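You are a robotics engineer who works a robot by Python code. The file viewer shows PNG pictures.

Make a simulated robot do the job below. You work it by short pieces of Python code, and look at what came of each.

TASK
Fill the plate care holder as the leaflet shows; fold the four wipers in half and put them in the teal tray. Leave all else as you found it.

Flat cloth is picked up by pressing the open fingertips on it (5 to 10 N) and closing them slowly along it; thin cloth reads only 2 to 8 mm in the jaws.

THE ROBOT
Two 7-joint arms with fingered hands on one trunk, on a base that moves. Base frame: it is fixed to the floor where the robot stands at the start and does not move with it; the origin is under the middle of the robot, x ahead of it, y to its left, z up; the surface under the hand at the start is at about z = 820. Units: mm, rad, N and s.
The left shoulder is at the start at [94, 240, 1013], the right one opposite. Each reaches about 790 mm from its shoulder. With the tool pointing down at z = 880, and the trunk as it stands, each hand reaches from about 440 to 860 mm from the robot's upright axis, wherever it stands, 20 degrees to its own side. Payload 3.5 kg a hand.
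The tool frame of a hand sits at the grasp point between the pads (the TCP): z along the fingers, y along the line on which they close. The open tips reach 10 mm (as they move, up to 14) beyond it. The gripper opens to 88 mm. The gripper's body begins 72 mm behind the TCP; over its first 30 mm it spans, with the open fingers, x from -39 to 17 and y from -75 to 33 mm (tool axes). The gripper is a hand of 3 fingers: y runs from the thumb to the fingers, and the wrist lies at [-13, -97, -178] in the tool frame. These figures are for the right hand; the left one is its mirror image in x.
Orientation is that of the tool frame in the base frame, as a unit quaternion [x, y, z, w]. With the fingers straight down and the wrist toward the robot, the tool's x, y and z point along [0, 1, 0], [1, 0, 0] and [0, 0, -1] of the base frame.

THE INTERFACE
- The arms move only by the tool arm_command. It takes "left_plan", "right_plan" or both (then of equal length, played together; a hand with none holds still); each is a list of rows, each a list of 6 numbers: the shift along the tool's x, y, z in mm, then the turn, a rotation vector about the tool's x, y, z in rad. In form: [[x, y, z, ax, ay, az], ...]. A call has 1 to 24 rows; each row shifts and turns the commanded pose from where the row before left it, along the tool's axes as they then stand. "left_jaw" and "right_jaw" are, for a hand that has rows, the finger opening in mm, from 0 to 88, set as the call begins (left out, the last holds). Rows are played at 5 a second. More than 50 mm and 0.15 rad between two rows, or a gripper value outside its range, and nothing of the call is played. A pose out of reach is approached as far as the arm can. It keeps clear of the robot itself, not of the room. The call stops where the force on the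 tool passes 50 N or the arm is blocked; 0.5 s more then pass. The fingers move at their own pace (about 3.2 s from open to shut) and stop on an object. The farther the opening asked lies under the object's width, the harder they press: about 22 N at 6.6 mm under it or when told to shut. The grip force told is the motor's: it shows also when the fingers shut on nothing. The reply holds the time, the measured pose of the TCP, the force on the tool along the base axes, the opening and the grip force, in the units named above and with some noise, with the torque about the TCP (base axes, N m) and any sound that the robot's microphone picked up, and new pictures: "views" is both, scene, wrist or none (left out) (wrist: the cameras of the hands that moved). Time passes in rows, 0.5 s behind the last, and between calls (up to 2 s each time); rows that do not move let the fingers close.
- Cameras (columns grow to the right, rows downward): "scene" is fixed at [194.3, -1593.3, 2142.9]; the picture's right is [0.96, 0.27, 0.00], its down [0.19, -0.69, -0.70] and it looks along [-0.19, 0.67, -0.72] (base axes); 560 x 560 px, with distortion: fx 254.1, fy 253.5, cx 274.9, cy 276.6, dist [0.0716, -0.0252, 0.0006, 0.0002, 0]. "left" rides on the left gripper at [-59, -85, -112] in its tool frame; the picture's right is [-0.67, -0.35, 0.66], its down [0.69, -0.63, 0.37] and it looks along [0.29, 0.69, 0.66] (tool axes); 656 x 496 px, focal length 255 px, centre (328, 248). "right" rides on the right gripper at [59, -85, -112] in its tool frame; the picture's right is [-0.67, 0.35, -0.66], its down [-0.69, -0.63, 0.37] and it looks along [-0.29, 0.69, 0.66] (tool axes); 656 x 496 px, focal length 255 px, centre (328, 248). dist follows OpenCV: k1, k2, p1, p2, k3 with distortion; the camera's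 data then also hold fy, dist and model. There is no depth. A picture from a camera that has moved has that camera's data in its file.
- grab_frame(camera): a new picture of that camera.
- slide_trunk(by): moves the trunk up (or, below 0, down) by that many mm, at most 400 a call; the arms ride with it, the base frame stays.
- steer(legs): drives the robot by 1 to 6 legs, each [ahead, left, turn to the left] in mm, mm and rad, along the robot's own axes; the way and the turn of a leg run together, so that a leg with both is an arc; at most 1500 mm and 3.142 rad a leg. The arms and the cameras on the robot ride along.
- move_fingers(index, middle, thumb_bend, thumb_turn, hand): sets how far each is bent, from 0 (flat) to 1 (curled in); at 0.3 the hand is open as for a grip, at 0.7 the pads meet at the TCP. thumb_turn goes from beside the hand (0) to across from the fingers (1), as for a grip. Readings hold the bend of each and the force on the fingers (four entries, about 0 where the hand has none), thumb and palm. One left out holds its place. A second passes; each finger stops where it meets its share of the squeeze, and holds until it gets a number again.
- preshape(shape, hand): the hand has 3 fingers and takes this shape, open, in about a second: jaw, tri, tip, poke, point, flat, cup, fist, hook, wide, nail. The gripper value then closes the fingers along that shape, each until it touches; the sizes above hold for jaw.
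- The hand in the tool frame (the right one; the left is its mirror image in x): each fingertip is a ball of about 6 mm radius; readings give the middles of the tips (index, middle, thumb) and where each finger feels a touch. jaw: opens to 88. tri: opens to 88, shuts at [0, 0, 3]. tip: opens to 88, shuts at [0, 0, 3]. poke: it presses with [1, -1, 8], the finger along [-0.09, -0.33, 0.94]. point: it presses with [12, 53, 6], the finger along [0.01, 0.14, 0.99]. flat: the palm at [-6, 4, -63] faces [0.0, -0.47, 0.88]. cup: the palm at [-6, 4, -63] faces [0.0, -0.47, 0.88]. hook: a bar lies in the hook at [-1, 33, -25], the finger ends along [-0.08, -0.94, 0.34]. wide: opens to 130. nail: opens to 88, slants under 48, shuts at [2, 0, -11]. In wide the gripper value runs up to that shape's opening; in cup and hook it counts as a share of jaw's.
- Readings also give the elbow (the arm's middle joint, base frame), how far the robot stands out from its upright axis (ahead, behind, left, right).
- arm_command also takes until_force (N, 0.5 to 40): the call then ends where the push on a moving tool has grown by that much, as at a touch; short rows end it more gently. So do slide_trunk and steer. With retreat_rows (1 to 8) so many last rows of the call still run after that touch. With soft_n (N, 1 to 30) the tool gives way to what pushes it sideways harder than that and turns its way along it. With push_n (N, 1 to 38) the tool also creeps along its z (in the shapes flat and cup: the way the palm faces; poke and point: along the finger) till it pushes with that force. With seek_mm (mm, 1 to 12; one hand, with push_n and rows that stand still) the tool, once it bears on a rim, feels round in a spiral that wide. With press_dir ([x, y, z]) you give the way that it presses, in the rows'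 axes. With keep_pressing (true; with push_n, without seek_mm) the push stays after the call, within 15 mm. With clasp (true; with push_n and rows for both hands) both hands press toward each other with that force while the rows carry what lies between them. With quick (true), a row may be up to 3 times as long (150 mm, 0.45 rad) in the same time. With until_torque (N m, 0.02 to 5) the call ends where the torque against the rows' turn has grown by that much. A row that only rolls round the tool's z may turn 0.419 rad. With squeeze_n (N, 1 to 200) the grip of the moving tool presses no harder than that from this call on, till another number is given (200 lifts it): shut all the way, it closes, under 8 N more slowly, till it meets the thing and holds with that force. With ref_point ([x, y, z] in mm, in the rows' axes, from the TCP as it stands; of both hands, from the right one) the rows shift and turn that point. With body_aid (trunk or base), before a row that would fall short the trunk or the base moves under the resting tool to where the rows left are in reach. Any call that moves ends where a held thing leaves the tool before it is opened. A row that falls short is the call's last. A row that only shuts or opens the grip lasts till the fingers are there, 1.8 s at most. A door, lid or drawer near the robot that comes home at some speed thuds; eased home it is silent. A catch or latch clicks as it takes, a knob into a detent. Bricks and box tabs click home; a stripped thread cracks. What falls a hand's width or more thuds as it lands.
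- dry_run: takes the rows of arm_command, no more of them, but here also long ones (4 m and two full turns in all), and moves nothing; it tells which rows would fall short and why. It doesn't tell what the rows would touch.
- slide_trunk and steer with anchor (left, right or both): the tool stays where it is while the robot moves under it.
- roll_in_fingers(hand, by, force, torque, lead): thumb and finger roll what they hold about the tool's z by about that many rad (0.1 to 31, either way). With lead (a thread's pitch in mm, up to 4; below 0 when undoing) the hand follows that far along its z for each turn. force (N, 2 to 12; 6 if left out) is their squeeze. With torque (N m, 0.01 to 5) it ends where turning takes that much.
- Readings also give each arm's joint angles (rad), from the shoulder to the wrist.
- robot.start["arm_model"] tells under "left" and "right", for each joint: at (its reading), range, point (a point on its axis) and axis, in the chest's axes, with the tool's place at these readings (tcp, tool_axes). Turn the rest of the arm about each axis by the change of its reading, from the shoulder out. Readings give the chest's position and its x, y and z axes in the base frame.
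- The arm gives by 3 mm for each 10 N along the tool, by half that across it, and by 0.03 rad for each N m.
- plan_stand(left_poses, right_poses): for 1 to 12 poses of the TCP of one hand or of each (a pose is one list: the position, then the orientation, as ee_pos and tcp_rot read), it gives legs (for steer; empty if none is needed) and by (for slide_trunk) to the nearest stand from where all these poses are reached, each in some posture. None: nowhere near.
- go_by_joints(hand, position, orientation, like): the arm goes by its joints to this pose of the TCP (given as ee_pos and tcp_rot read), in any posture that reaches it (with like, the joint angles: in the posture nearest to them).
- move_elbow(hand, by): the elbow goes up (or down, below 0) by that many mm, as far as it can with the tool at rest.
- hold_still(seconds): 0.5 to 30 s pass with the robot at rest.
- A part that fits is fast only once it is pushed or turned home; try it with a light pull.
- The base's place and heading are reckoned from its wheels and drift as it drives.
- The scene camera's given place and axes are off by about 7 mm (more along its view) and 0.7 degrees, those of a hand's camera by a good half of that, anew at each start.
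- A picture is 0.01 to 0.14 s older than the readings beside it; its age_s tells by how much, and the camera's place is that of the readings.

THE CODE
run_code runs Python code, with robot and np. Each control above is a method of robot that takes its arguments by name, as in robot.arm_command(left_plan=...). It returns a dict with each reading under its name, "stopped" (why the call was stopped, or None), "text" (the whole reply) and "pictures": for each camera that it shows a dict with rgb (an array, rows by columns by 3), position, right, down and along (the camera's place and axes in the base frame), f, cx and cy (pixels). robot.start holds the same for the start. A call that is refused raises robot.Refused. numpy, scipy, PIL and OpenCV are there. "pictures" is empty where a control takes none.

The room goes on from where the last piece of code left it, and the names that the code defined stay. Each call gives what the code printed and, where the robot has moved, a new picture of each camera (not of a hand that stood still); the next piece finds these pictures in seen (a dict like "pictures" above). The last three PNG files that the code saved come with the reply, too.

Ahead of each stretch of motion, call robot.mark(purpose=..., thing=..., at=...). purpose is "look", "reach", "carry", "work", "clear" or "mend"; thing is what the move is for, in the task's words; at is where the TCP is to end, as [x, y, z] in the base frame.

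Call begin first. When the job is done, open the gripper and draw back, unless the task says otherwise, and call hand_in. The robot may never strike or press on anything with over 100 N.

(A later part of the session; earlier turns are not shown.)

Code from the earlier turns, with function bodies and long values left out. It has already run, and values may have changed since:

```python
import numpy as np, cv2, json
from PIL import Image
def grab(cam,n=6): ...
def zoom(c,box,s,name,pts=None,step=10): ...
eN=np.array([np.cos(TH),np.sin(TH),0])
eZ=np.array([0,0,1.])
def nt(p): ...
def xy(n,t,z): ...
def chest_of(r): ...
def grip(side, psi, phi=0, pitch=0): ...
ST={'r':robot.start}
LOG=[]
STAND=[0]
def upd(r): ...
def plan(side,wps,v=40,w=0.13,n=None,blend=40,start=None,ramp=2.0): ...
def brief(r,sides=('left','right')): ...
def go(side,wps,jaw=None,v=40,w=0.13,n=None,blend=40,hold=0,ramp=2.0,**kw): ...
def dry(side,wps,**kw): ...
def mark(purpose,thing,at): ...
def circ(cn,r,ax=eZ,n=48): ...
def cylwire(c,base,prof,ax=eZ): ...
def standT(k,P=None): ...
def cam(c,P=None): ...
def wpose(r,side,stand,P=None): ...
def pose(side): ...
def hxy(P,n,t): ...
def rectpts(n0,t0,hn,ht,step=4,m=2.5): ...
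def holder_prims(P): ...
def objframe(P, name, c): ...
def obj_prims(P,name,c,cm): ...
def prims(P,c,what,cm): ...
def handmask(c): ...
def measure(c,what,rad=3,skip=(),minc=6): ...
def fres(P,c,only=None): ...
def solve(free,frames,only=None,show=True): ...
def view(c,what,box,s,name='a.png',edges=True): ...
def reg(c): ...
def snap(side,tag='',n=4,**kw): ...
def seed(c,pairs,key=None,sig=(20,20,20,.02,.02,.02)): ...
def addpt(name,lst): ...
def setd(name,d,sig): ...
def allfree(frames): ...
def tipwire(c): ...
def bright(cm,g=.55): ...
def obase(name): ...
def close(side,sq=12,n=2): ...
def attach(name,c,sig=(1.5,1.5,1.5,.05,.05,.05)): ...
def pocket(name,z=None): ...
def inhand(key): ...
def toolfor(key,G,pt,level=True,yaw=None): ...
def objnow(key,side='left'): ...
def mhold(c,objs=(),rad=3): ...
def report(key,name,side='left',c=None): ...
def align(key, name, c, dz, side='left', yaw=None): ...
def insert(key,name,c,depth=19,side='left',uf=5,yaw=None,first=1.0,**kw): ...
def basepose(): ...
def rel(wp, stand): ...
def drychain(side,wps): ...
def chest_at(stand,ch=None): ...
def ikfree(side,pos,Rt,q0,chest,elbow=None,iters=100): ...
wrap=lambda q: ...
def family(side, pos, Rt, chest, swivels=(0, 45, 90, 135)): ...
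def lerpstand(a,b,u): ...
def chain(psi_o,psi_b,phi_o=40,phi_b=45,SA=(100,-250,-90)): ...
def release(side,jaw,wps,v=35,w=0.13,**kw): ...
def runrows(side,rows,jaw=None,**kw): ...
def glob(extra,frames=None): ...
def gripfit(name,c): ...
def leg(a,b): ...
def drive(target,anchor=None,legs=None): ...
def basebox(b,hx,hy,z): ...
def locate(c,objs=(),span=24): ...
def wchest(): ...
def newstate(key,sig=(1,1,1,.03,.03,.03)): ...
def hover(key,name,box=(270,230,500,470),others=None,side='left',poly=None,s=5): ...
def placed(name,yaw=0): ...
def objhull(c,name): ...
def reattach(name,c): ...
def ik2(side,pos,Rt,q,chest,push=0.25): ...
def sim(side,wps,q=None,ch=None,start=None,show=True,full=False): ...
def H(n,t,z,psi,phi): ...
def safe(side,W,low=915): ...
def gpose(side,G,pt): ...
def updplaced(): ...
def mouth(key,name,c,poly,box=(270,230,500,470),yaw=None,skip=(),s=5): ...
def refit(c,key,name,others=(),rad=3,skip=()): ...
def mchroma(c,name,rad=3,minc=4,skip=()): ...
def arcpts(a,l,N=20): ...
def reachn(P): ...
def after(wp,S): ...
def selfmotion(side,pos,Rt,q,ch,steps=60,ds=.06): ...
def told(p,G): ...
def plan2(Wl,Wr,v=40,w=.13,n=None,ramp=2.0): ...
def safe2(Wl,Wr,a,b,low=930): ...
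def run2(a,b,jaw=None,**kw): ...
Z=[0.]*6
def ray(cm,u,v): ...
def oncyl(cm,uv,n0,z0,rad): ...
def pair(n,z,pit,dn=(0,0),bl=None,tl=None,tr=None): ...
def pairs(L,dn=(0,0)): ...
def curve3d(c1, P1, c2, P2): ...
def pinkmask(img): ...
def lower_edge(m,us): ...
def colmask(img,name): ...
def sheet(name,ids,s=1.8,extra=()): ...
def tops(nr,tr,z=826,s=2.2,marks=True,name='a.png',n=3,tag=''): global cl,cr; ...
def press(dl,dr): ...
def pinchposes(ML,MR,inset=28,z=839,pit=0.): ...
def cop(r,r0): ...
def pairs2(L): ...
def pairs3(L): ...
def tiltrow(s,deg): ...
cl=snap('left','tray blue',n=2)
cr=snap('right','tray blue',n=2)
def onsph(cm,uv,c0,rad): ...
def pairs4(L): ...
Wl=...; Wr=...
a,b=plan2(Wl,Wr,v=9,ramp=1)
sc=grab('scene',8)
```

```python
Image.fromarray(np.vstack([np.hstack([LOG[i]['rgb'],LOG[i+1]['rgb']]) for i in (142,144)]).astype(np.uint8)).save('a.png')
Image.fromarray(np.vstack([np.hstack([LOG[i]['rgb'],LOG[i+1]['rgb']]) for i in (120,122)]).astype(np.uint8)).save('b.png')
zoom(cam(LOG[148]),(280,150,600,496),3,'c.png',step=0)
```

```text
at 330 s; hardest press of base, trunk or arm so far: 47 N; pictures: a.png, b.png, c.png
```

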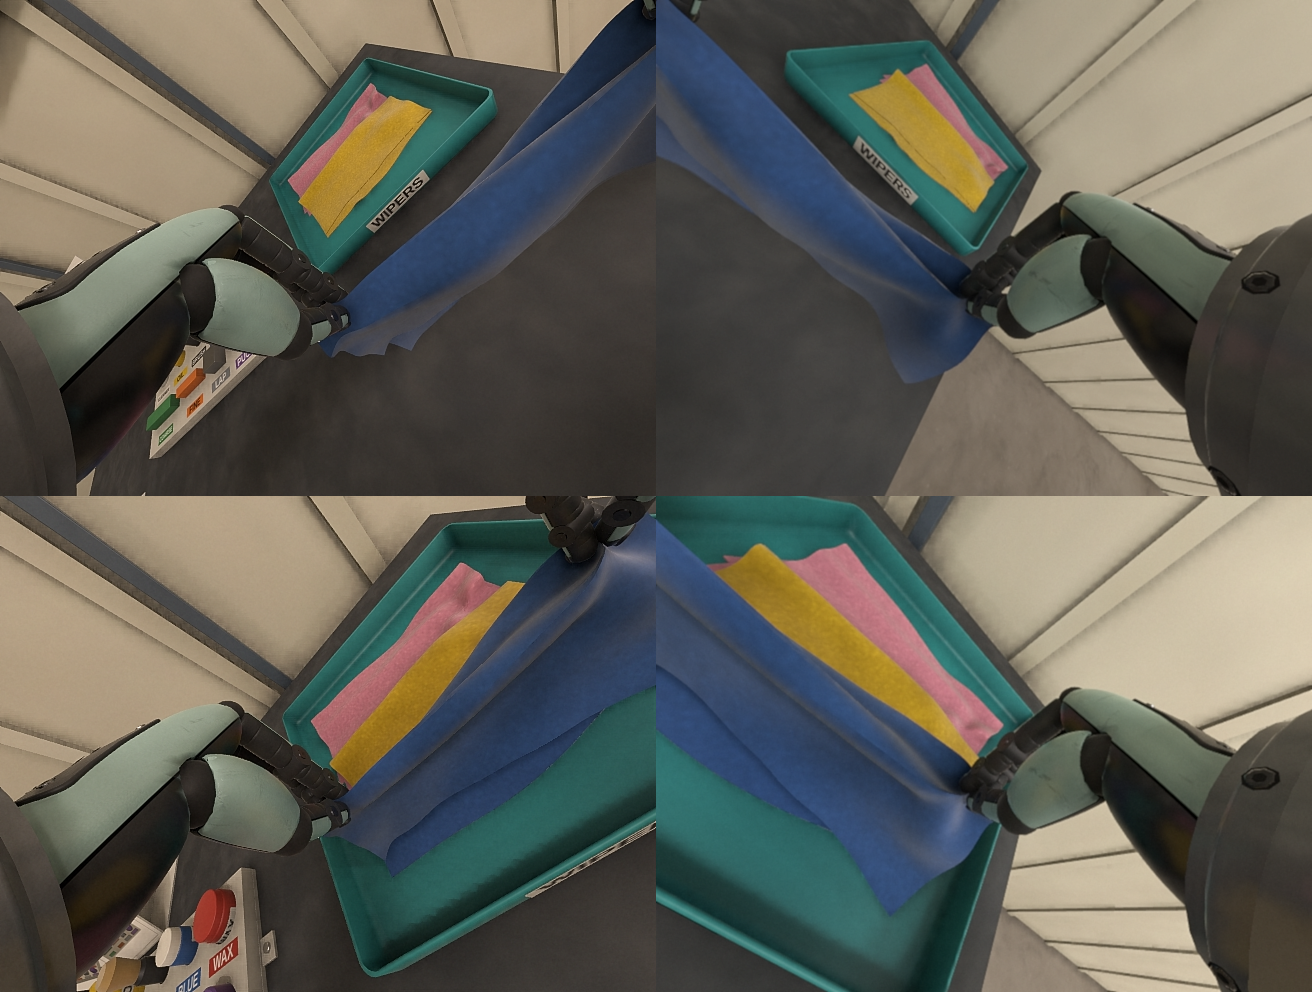

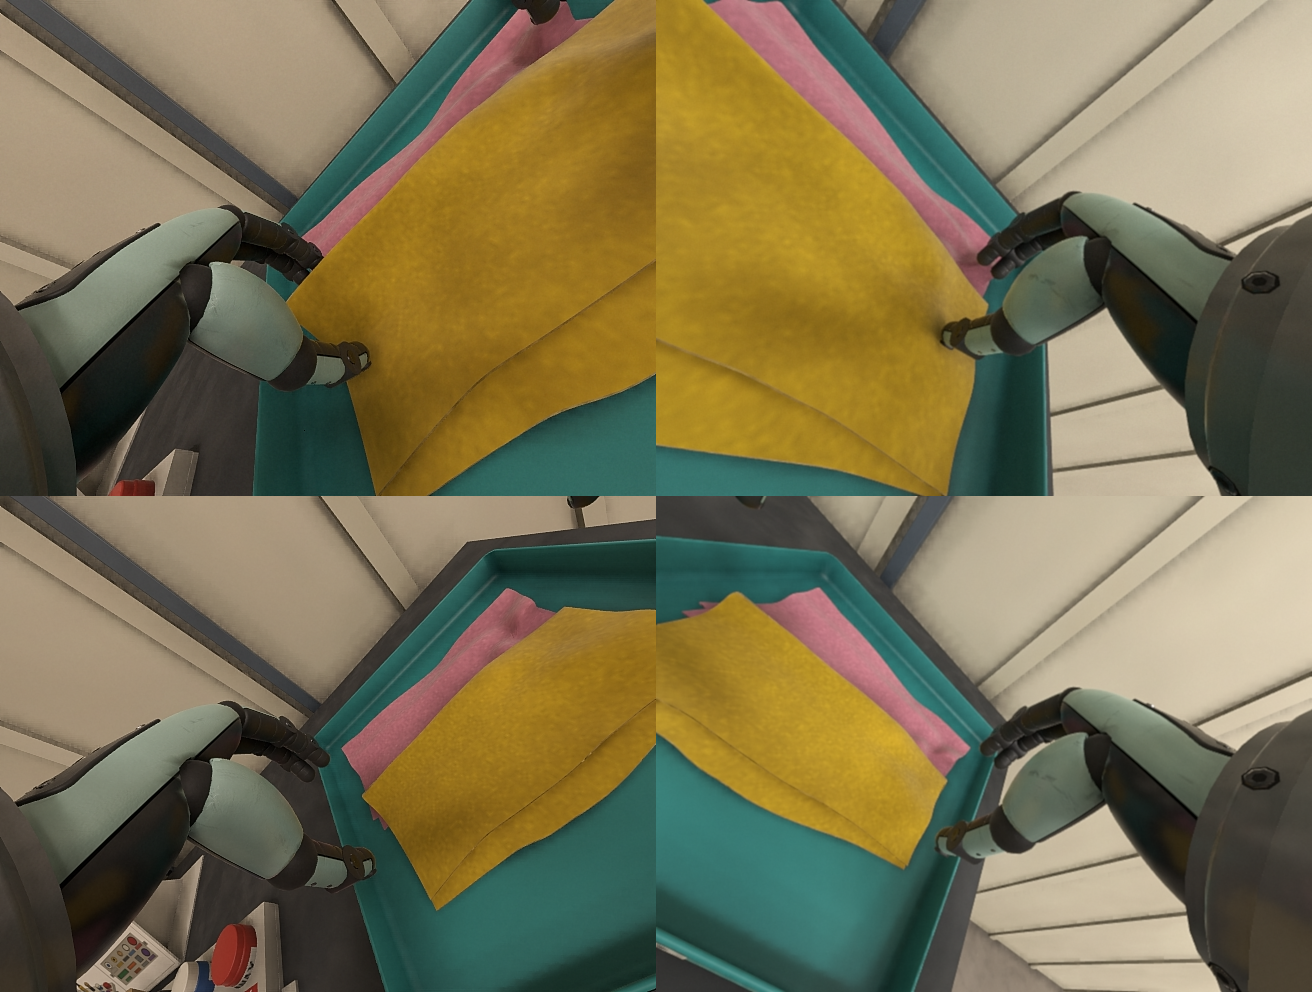

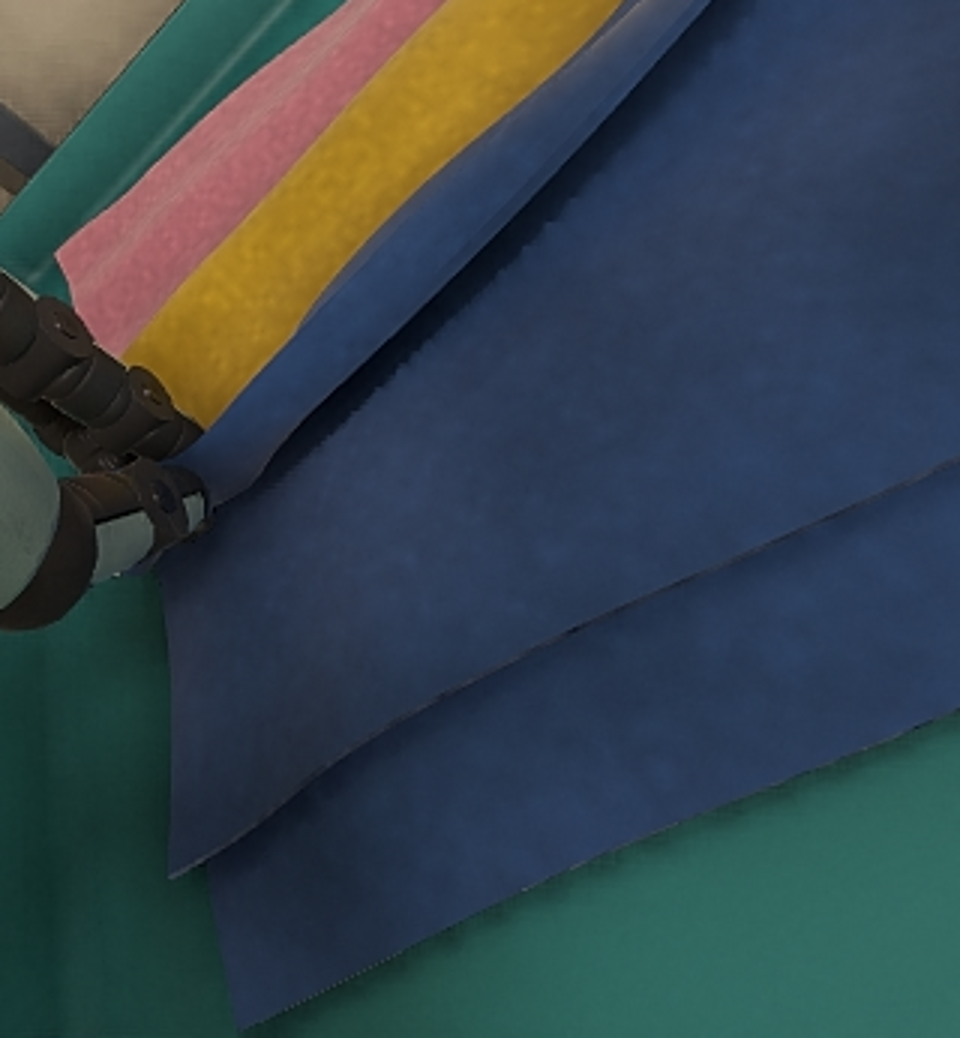

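```python
def back(c,uv,z):
    c=cam(c); d=c['along']+c['right']*(uv[0]-c['cx'])/c['f']+c['down']*(uv[1]-c['cy'])/c['f']; return nt(c['position']+d*(z-c['position'][2])/d[2]).round(1)
for i in (144,146):
    c=LOG[i]; p,Rq=wpose(c['r'],'left',c['stand']); print(i,nt(p).round(),nt(Rq.apply(eZ)).round(2),'cam',nt(cam(c)['position']).round())
print('lay lower',back(LOG[144],(393,383),828),'top',[back(LOG[144],(386,366),z) for z in (830,840,850,860)])
print('now lower',back(LOG[148],(360,493),828),'top',[back(LOG[148],(337,443),z) for z in (830,835,840,850)])
zoom(cam(LOG[144]),(300,200,560,420),4,'a.png',step=20)
```

```text
144 [ 736. -364.  928.] [ 0.06  0.   -1.  ] cam [ 650. -425. 1032.]
146 [ 799. -362.  856.] [ 0.26 -0.   -0.97] cam [ 694. -424.  941.]
lay lower [ 719.2 -328.3  828. ] top [array([ 732. , -330.6,  830. ]), array([ 727.9, -335.3,  840. ]), array([ 723.8, -340. ,  850. ]), array([ 719.8, -344.7,  860. ])]
now lower [ 731.  -330.7  828. ] top [array([ 751.6, -324.6,  830. ]), array([ 749., -329.,  835.]), array([ 746.5, -333.5,  840. ]), array([ 741.3, -342.4,  850. ])]
at 330 s; hardest press of base, trunk or arm so far: 47 N; pictures: a.png
```

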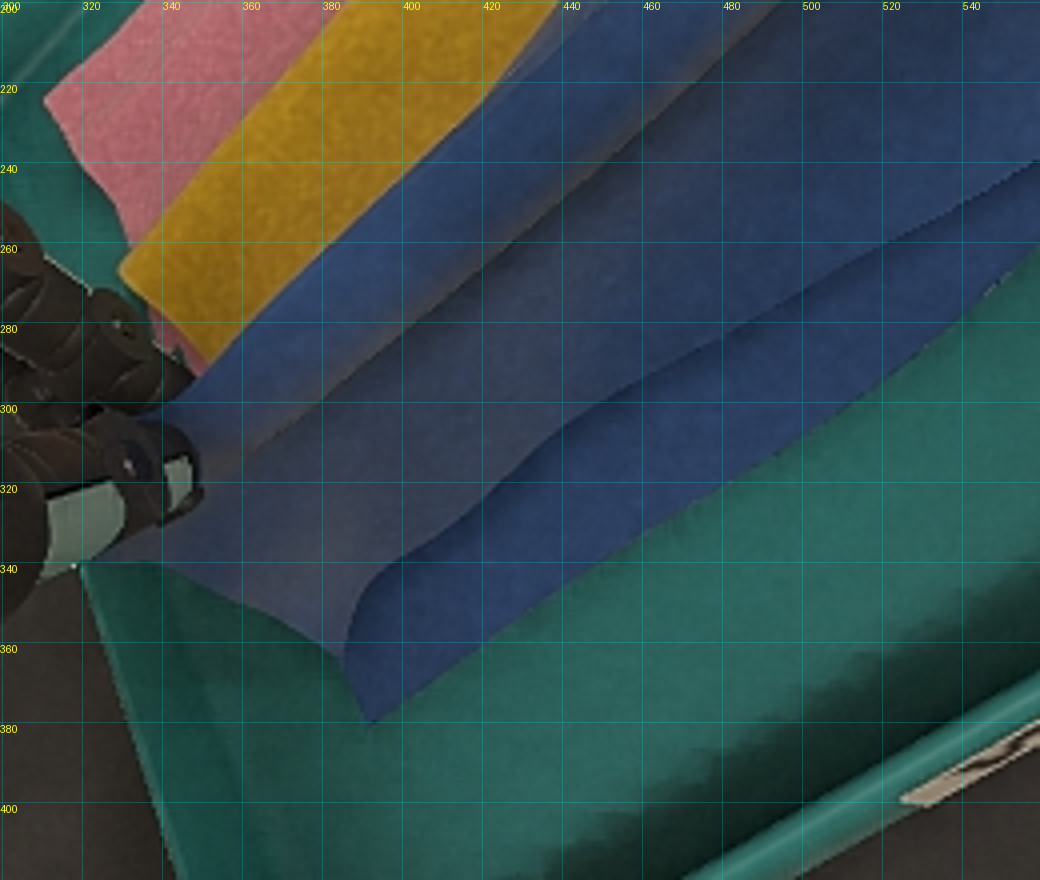

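```python
mark('clear','blue wiper',pose('left')[0])
r=run2([Z]*2,[Z]*2,jaw=44)
tops((660,940),(-620,-280),z=835,s=2.2,name='a.png',n=3,tag='open blue')
```

```text
t 332.0 stopped: None
left nt [ 794.  -370.4  856.3] F [1.9, -0.2, -1.3] w 43.5 g 0.1 ff [0.0, 0.0, 0.1, 0.1, 0.0, 0.0] elbow [ 414. -192. 1019.] q [1.789, 0.688, -1.318, 1.023, 1.152, -1.047, 1.278]
right nt [ 814.6 -558.5  856.2] F [-0.1, 0.0, 0.0] w 43.7 g 0.0 ff [0.0, 0.0, 0.0, 0.1, 0.0, 0.1] elbow [ 418. -703. 1056.] q [2.023, 0.456, -1.868, 0.698, -1.998, 0.778, -2.321]
{'left_mean force': [1.86, -0.69, -1.14], 'right_mean force': [-0.83, 0.18, -0.17], "left joints allow a turn about the tool's z of": [0.873, -0.873], "right joints allow a turn about the tool's z of": [0.349, -0.349], 'hardest press of base, trunk or arm so far': '47 N', 'stops so far': 1}
at 332 s; hardest press of base, trunk or arm so far: 47 N; pictures: scene, right, left, a.png
```

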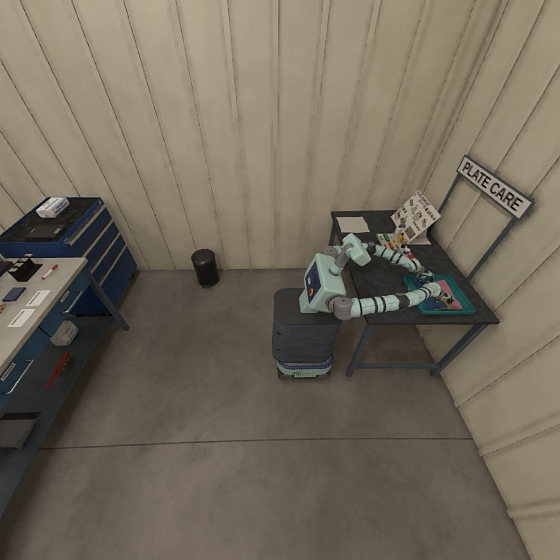

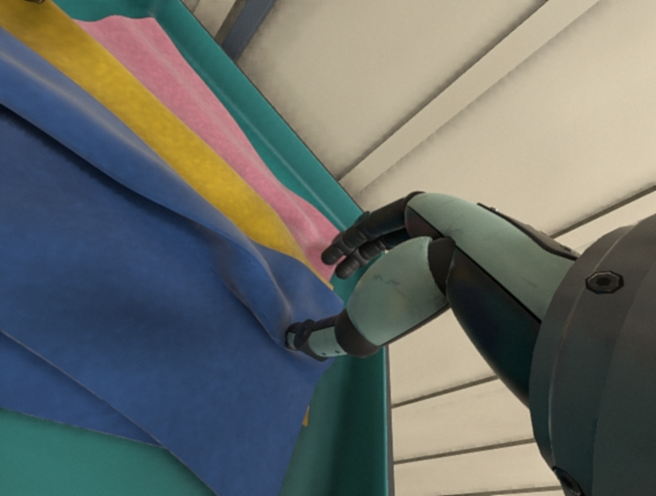

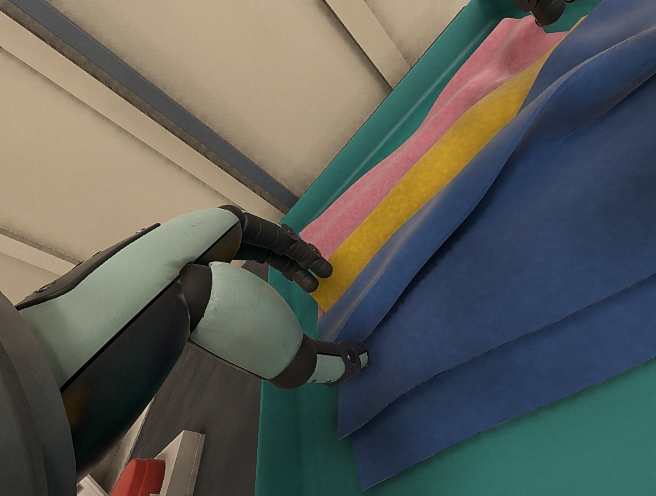

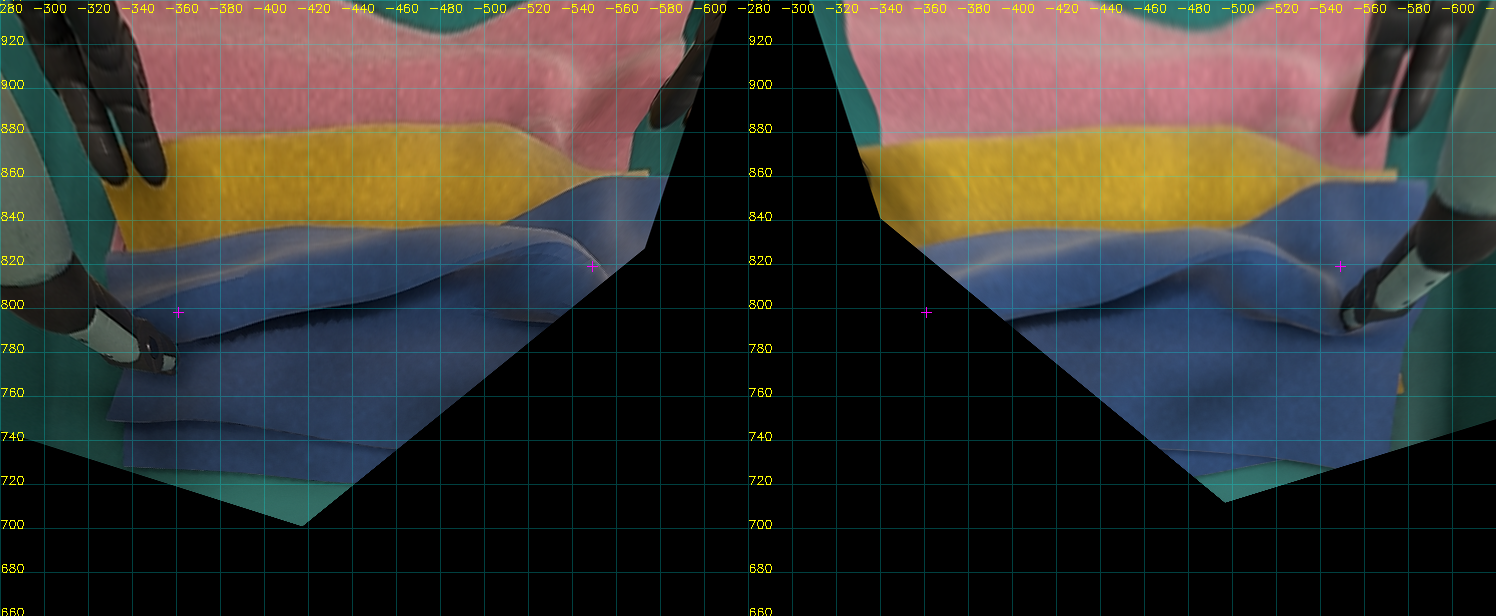

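```python
p=pose('left')[0]
mark('work','blue wiper',p+35*eN)
bp=basepose(); print(bp)
r=drive(None,legs=[[35.,0.,0.]])
print(nt(pose('left')[0]),nt(pose('right')[0]))
tops((660,940),(-620,-280),z=835,s=2.2,name='a.png',n=3,tag='stroke blue')
Image.fromarray(np.hstack([cl['rgb'],cr['rgb']]).astype(np.uint8)).save('b.png')
```

```text
[  -7.851 -482.632    0.16 ]
legs [[35.  0.  0.]]
t 333.5 stopped: None
left nt [ 829.6 -371.6  856.6] F [1.5, -0.9, -1.9] w 43.5 g 0.1 ff [0.1, 0.0, 0.1, 0.0, 0.0, 0.1] elbow [ 449. -193. 1019.] q [1.789, 0.686, -1.316, 1.025, 1.152, -1.049, 1.279]
right nt [ 850.2 -558.9  856.5] F [-0.5, 0.8, 0.3] w 43.7 g 0.1 ff [0.0, 0.0, 0.1, 0.0, 0.0, 0.1] elbow [ 453. -703. 1056.] q [2.025, 0.457, -1.868, 0.7, -1.998, 0.78, -2.321]
{'hardest press of base, trunk or arm so far': '47 N', 'stops so far': 1}
base [  27.691 -480.898    0.103] [870.0, 260.0, 360.0, 300.0] [234.4, -439.1, 1014.9] [-105.0, 349.0]
[ 833.841 -362.151  856.696] [ 854.759 -549.438  856.57 ]
at 334 s; hardest press of base, trunk or arm so far: 47 N; pictures: scene, right, left, a.png, b.png
```

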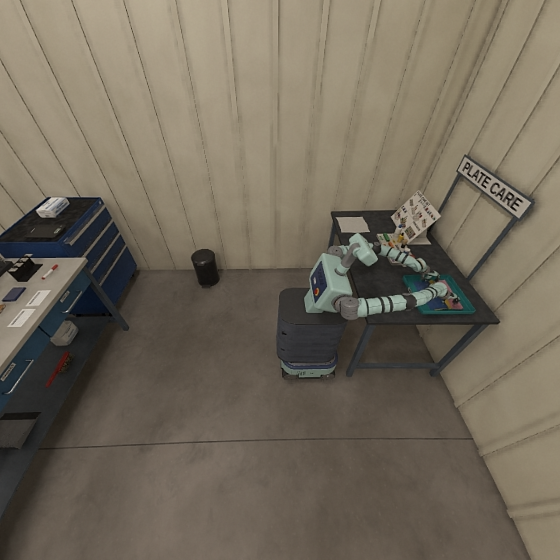

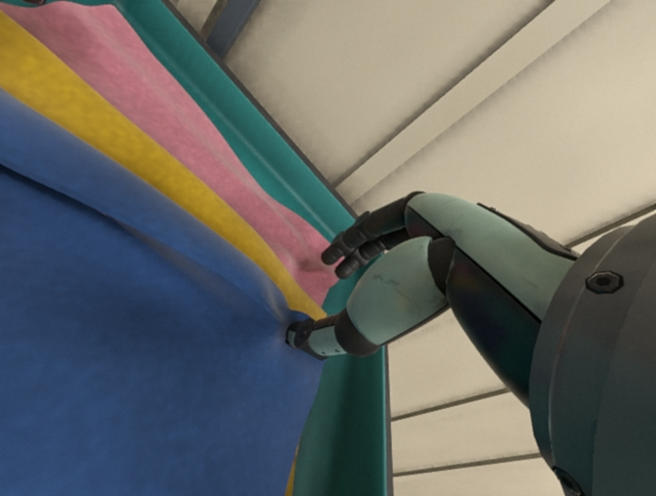

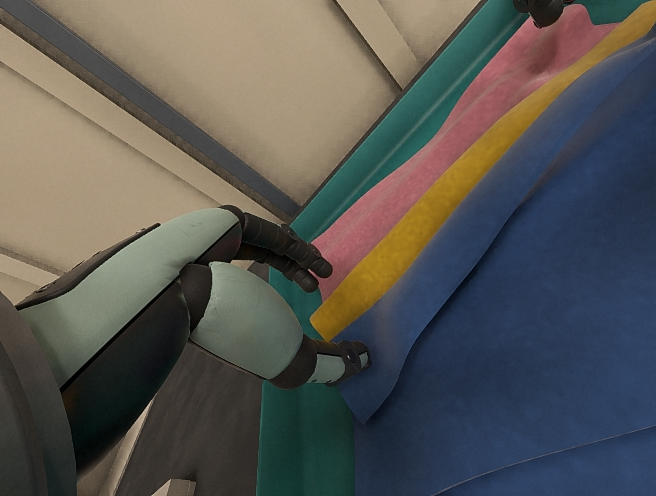

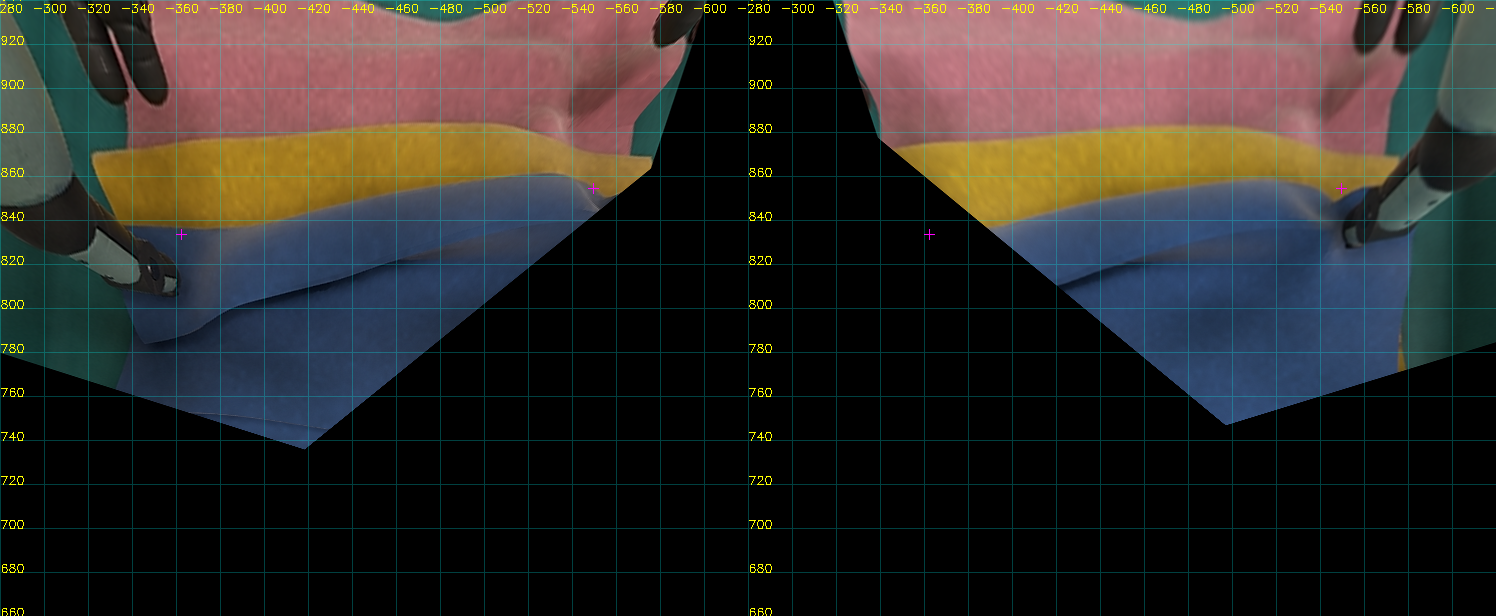

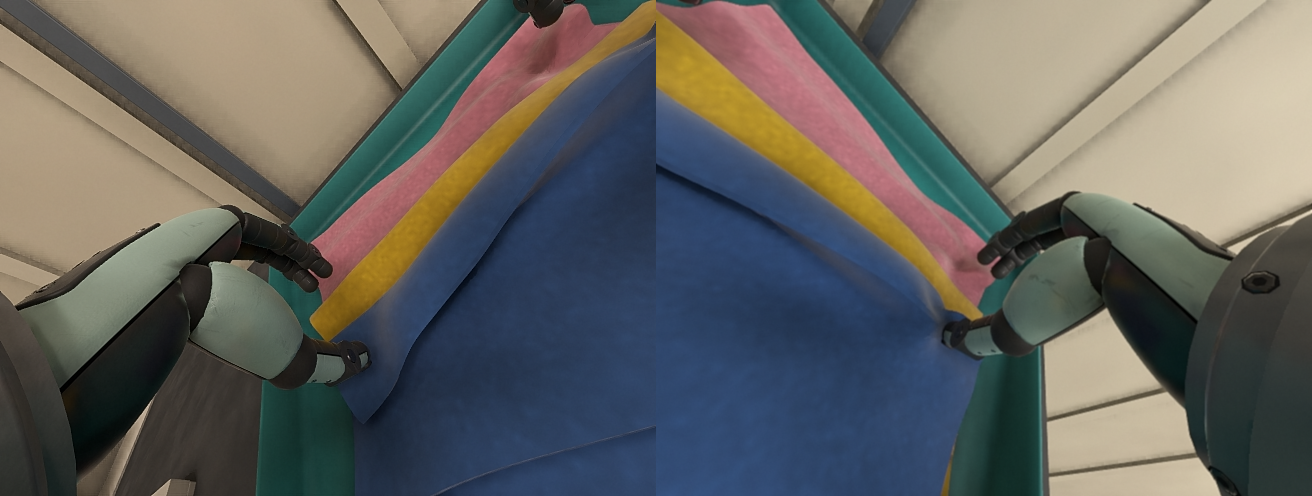

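```python
p,Rq=pose('left'); mark('work','blue wiper',p+[0,0,-5])
pd=Rq.inv().apply([0,0,-1.]); print(pd)
r0=ST['r']
r=upd(robot.arm_command(left_plan=[Z]*4,push_n=2.5,press_dir=[float(x) for x in pd])); brief(r,('left',))
print(nt(pose('left')[0]),r['left_fingertips'],{k:v for k,v in r.items() if 'touch' in k})
```

```text
[ 0.001 -0.262  0.965]
t 334.7 stopped: None
left nt [ 829.7 -371.7  850. ] F [1.5, -0.8, -0.9] w 43.5 g 0.0 ff [0.1, 0.1, 0.1, 0.1, 0.0, 0.1] elbow [ 449. -194. 1016.] q [1.78, 0.681, -1.318, 1.018, 1.138, -1.038, 1.283]
{'left_mean force': [1.48, -1.06, -1.3], 'right_mean force': [-0.04, 0.35, 0.45], "left joints allow a turn about the tool's z of": [0.873, -0.873], 'hardest press of base, trunk or arm so far': '47 N', 'stops so far': 1}
[ 833.909 -362.275  850.096] [[-4.2, 27.9, 3.7], [8.9, 27.6, 2.8], [0.9, -28.8, 2.9]] {}
at 335 s; hardest press of base, trunk or arm so far: 47 N; pictures: scene, left
```

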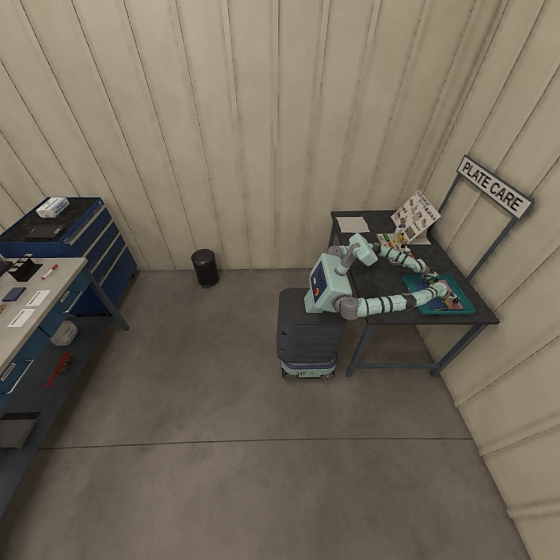

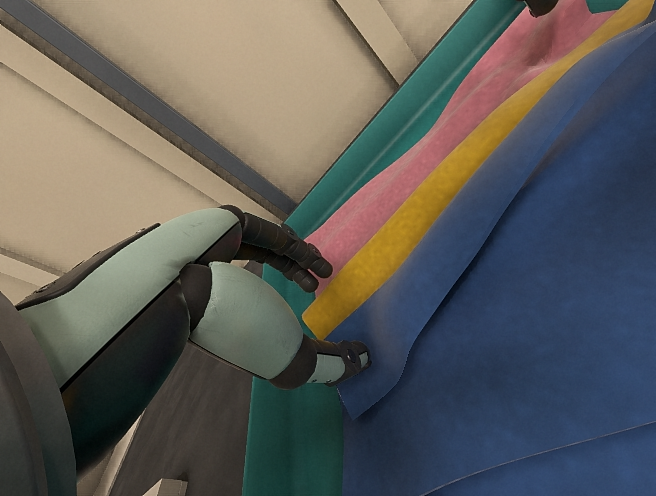

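```python
p,Rq=pose('left'); tgt=p+22*eN+[0,0,0.]
mark('work','blue wiper',tgt)
W=[(tgt,Rq)]; safe('left',W)
r=go('left',W,n=4)
print(nt(pose('left')[0]),r['left_fingertips'])
tops((660,940),(-620,-280),z=835,s=2.2,name='a.png',n=3,tag='stroke blue')
```

```text
elbow lowest 1011 err 0.0 q [ 1.79  0.59 -1.31  0.82  1.18 -0.96  1.14] | every row is in reach
t 335.9 stopped: None
left nt [ 852.3 -371.9  850.1] F [0.9, -0.2, -1.5] w 43.5 g 0.1 ff [0.0, 0.0, 0.0, 0.0, 0.1, 0.0] elbow [ 454. -222. 1012.] q [1.796, 0.585, -1.3, 0.801, 1.18, -0.96, 1.124]
{"left joints allow a turn about the tool's z of": [0.524, -0.524], 'hardest press of base, trunk or arm so far': '47 N', 'stops so far': 1}
[ 856.532 -362.465  850.199] [[-4.2, 27.9, 3.7], [8.9, 27.6, 2.8], [0.9, -28.8, 2.9]]
at 336 s; hardest press of base, trunk or arm so far: 47 N; pictures: scene, left, a.png
```

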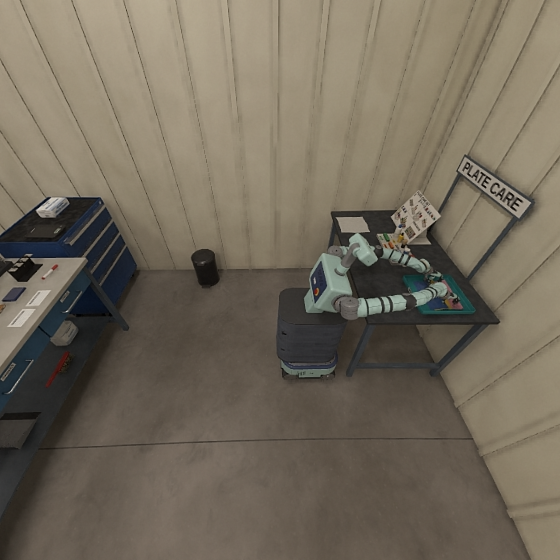

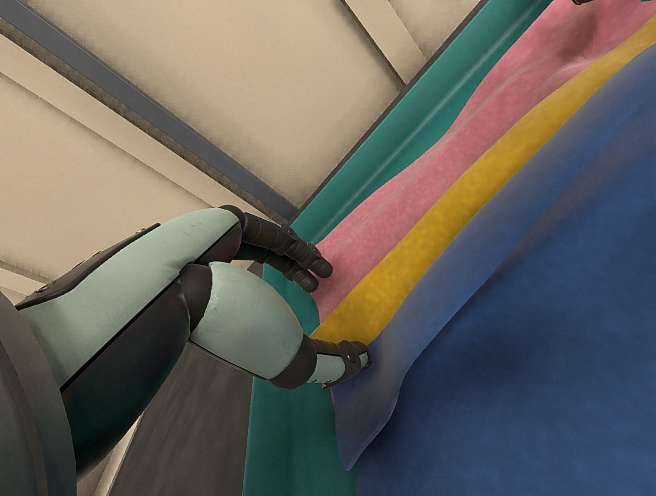

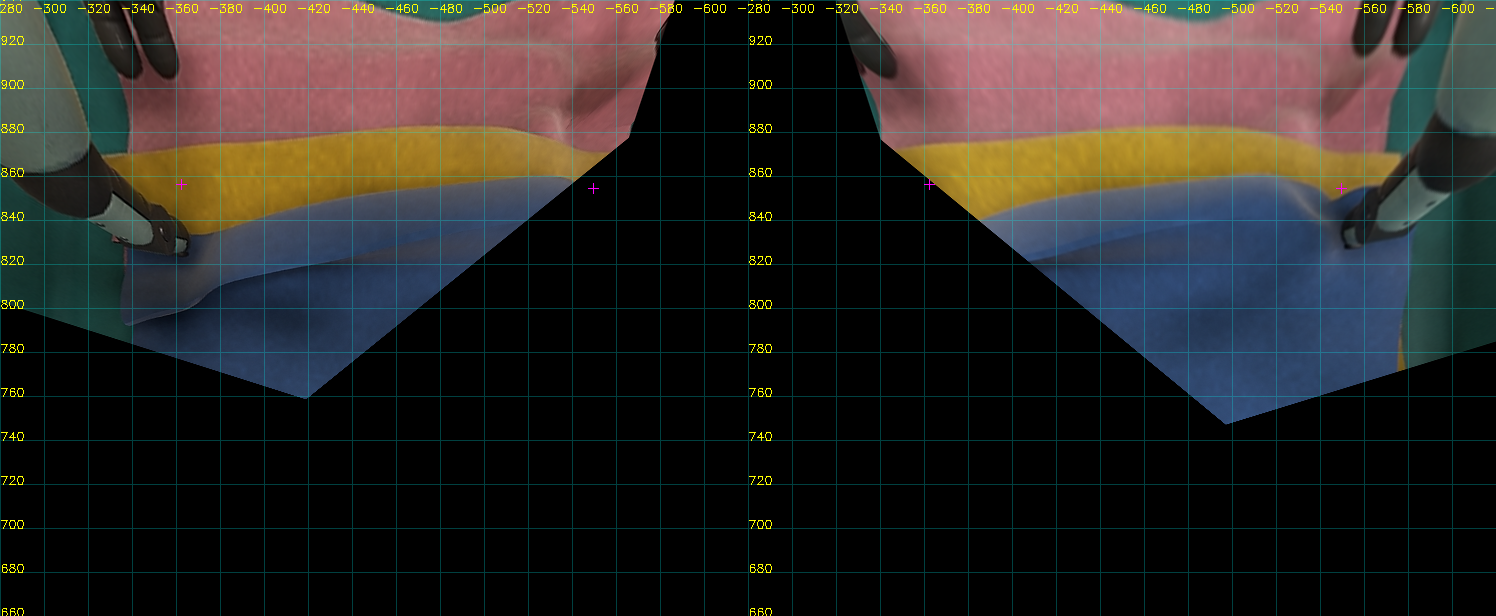

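```python
G=lambda pit:grip('left',0,0,pit)
W=[(xy(852,-363,880),G(17),20),(xy(792,-364,880),G(22),20),(xy(787,-364,854),G(22))]
mark('mend','blue wiper',W[-1][0]); safe('left',W)
r=go('left',W,v=26)
print(nt(pose('left')[0]),r['left_fingertips'])
tops((660,940),(-620,-280),z=835,s=2.2,name='a.png',n=3,tag='stroke blue')
```

```text
elbow lowest 1013 err 0.0 q [ 1.72  0.84 -1.33  1.44  0.91 -1.18  1.65] | every row is in reach
t 338.4 stopped: None
left nt [ 782.  -372.9  853.5] F [2.0, -1.2, -1.0] w 43.5 g 0.1 ff [0.0, 0.1, 0.0, 0.0, 0.0, 0.1] elbow [ 434. -143. 1014.] q [1.716, 0.843, -1.326, 1.435, 0.909, -1.176, 1.642]
{"left joints allow a turn about the tool's z of": [0.524, -1.571], 'hardest press of base, trunk or arm so far': '47 N', 'stops so far': 1}
[ 786.271 -363.572  853.59 ] [[-4.2, 27.9, 3.7], [8.9, 27.6, 2.8], [0.9, -28.8, 2.9]]
at 338 s; hardest press of base, trunk or arm so far: 47 N; pictures: scene, left, a.png
```

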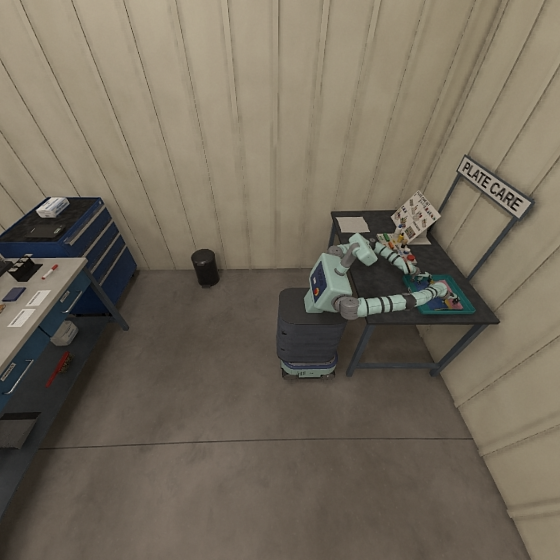

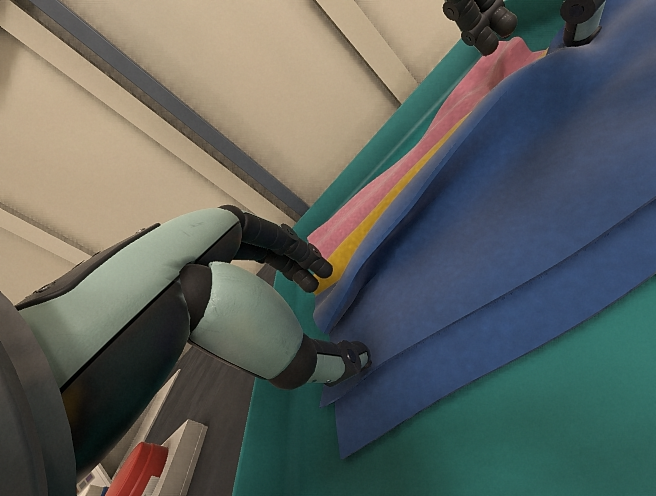

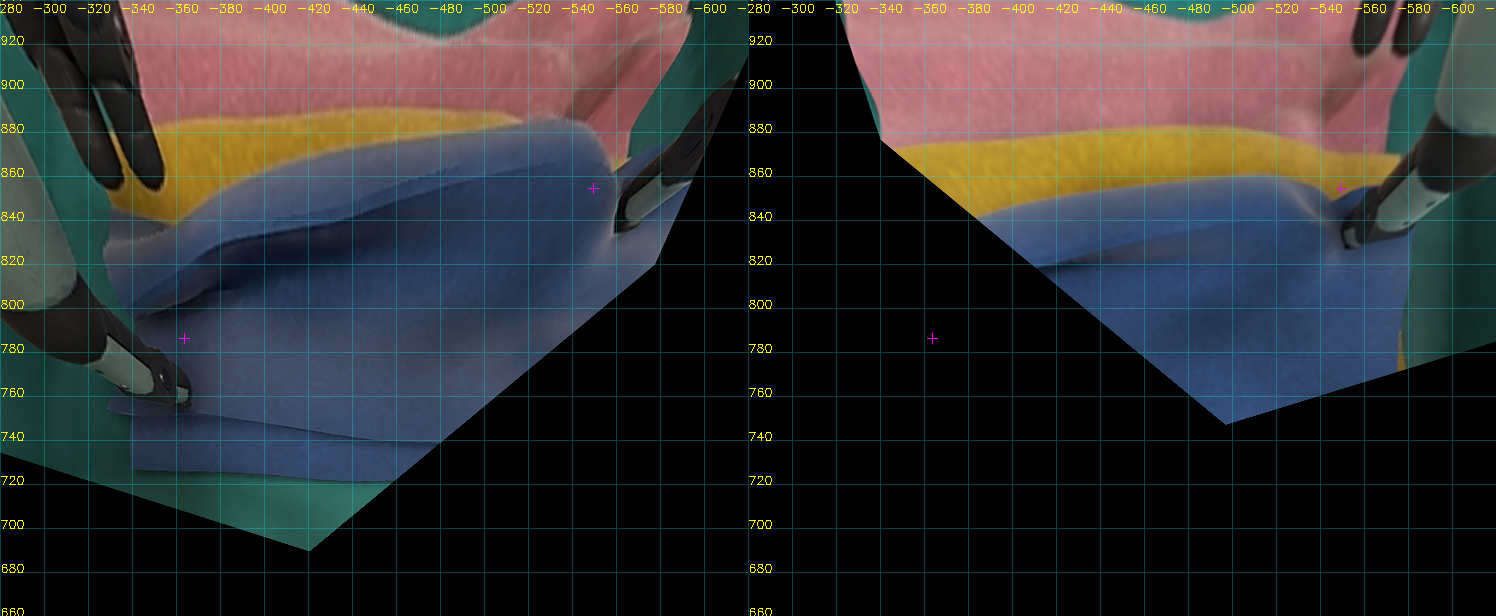

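```python
p,Rq=pose('left'); mark('work','blue wiper',p+[0,0,-4]-20*eN)
pd=Rq.inv().apply([0,0,-1.]); r0=ST['r']
r=upd(robot.arm_command(left_plan=[Z]*5,push_n=2.5,press_dir=[float(x) for x in pd])); brief(r,('left',))
print(nt(pose('left')[0]),r['left_fingertips'],{k:v for k,v in r.items() if 'touch' in k})
```

```text
t 339.9 stopped: None
left nt [ 782.  -373.4  848.4] F [1.8, -1.3, 2.6] w 43.2 g 0.1 ff [0.0, 0.1, 0.1, 0.0, 0.0, 0.0] elbow [ 434. -145. 1011.] q [1.707, 0.834, -1.326, 1.426, 0.899, -1.169, 1.644]
{'left_mean force': [2.06, -1.39, 0.22], 'right_mean force': [-0.76, 0.15, 0.66], "left joints allow a turn about the tool's z of": [0.524, -1.571], 'hardest press of base, trunk or arm so far': '47 N', 'stops so far': 1}
[ 786.25  -363.983  848.489] [[-4.2, 27.9, 3.7], [8.9, 27.6, 2.8], [-0.2, -28.3, 3.6]] {}
at 340 s; hardest press of base, trunk or arm so far: 47 N; pictures: scene, left
```

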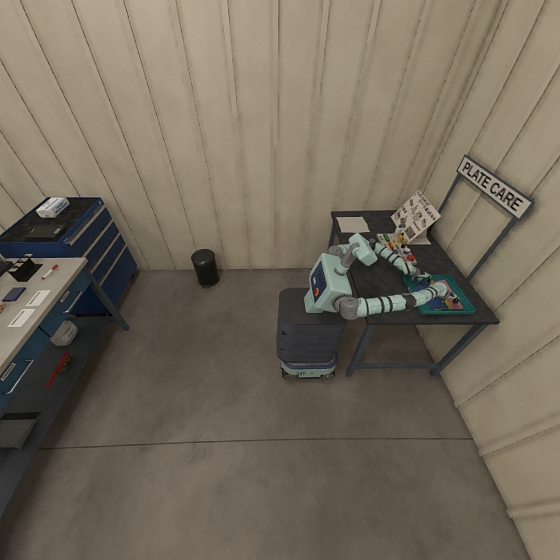

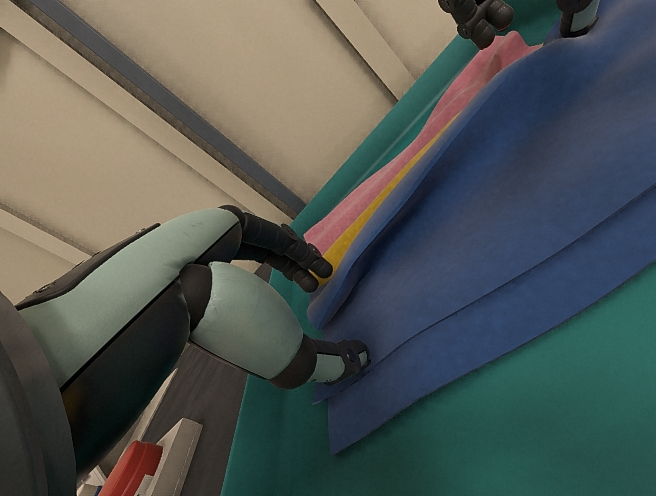

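```python
print(ST['r']['clock'],nt(pose('left')[0]),nt(pose('right')[0]),STAND)
tops((690,900),(-620,-280),z=831,s=2.2,name='a.png',n=3,tag='press blue')
```

```text
339.9 [ 786.25  -363.983  848.489] [ 854.126 -549.455  856.67 ] [11]
at 340 s; hardest press of base, trunk or arm so far: 47 N; pictures: a.png
```

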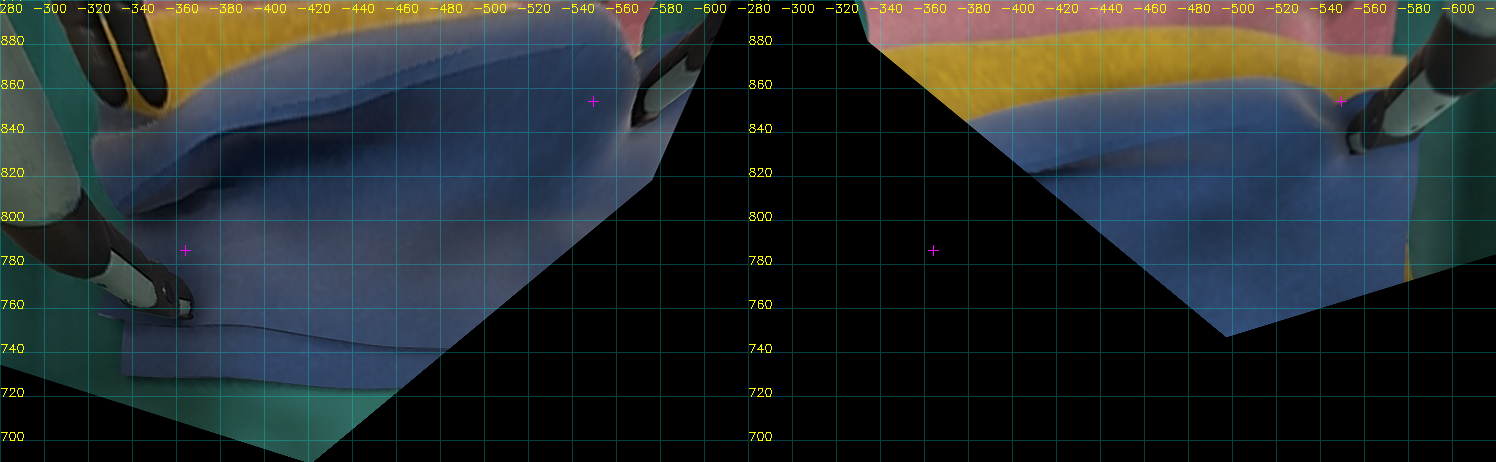

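```python
p,Rq=pose('left'); d=Rq.inv().apply(-11*eN+np.array([0,0,0.5]))/3
r=upd(robot.arm_command(left_plan=[[*map(float,d),0,0,0]]*3)); brief(r,('left',))
print(nt(pose('left')[0]),r['left_fingertips'])
tops((690,900),(-620,-280),z=831,s=2.2,name='a.png',n=3,tag='drag blue')
```

```text
t 340.9 stopped: None
left nt [ 772.  -372.9  848. ] F [3.2, -1.4, 1.8] w 43.9 g 0.0 ff [0.0, 0.0, 0.0, 0.0, 0.0, 0.1] elbow [ 431. -138. 1011.] q [1.696, 0.857, -1.321, 1.485, 0.894, -1.206, 1.679]
{"left joints allow a turn about the tool's z of": [0.698, -1.571], 'hardest press of base, trunk or arm so far': '47 N', 'stops so far': 1}
[ 776.243 -363.553  848.088] [[-4.2, 27.9, 3.7], [8.9, 27.6, 2.8], [-0.3, -27.7, 2.2]]
at 341 s; hardest press of base, trunk or arm so far: 47 N; pictures: scene, left, a.png
```

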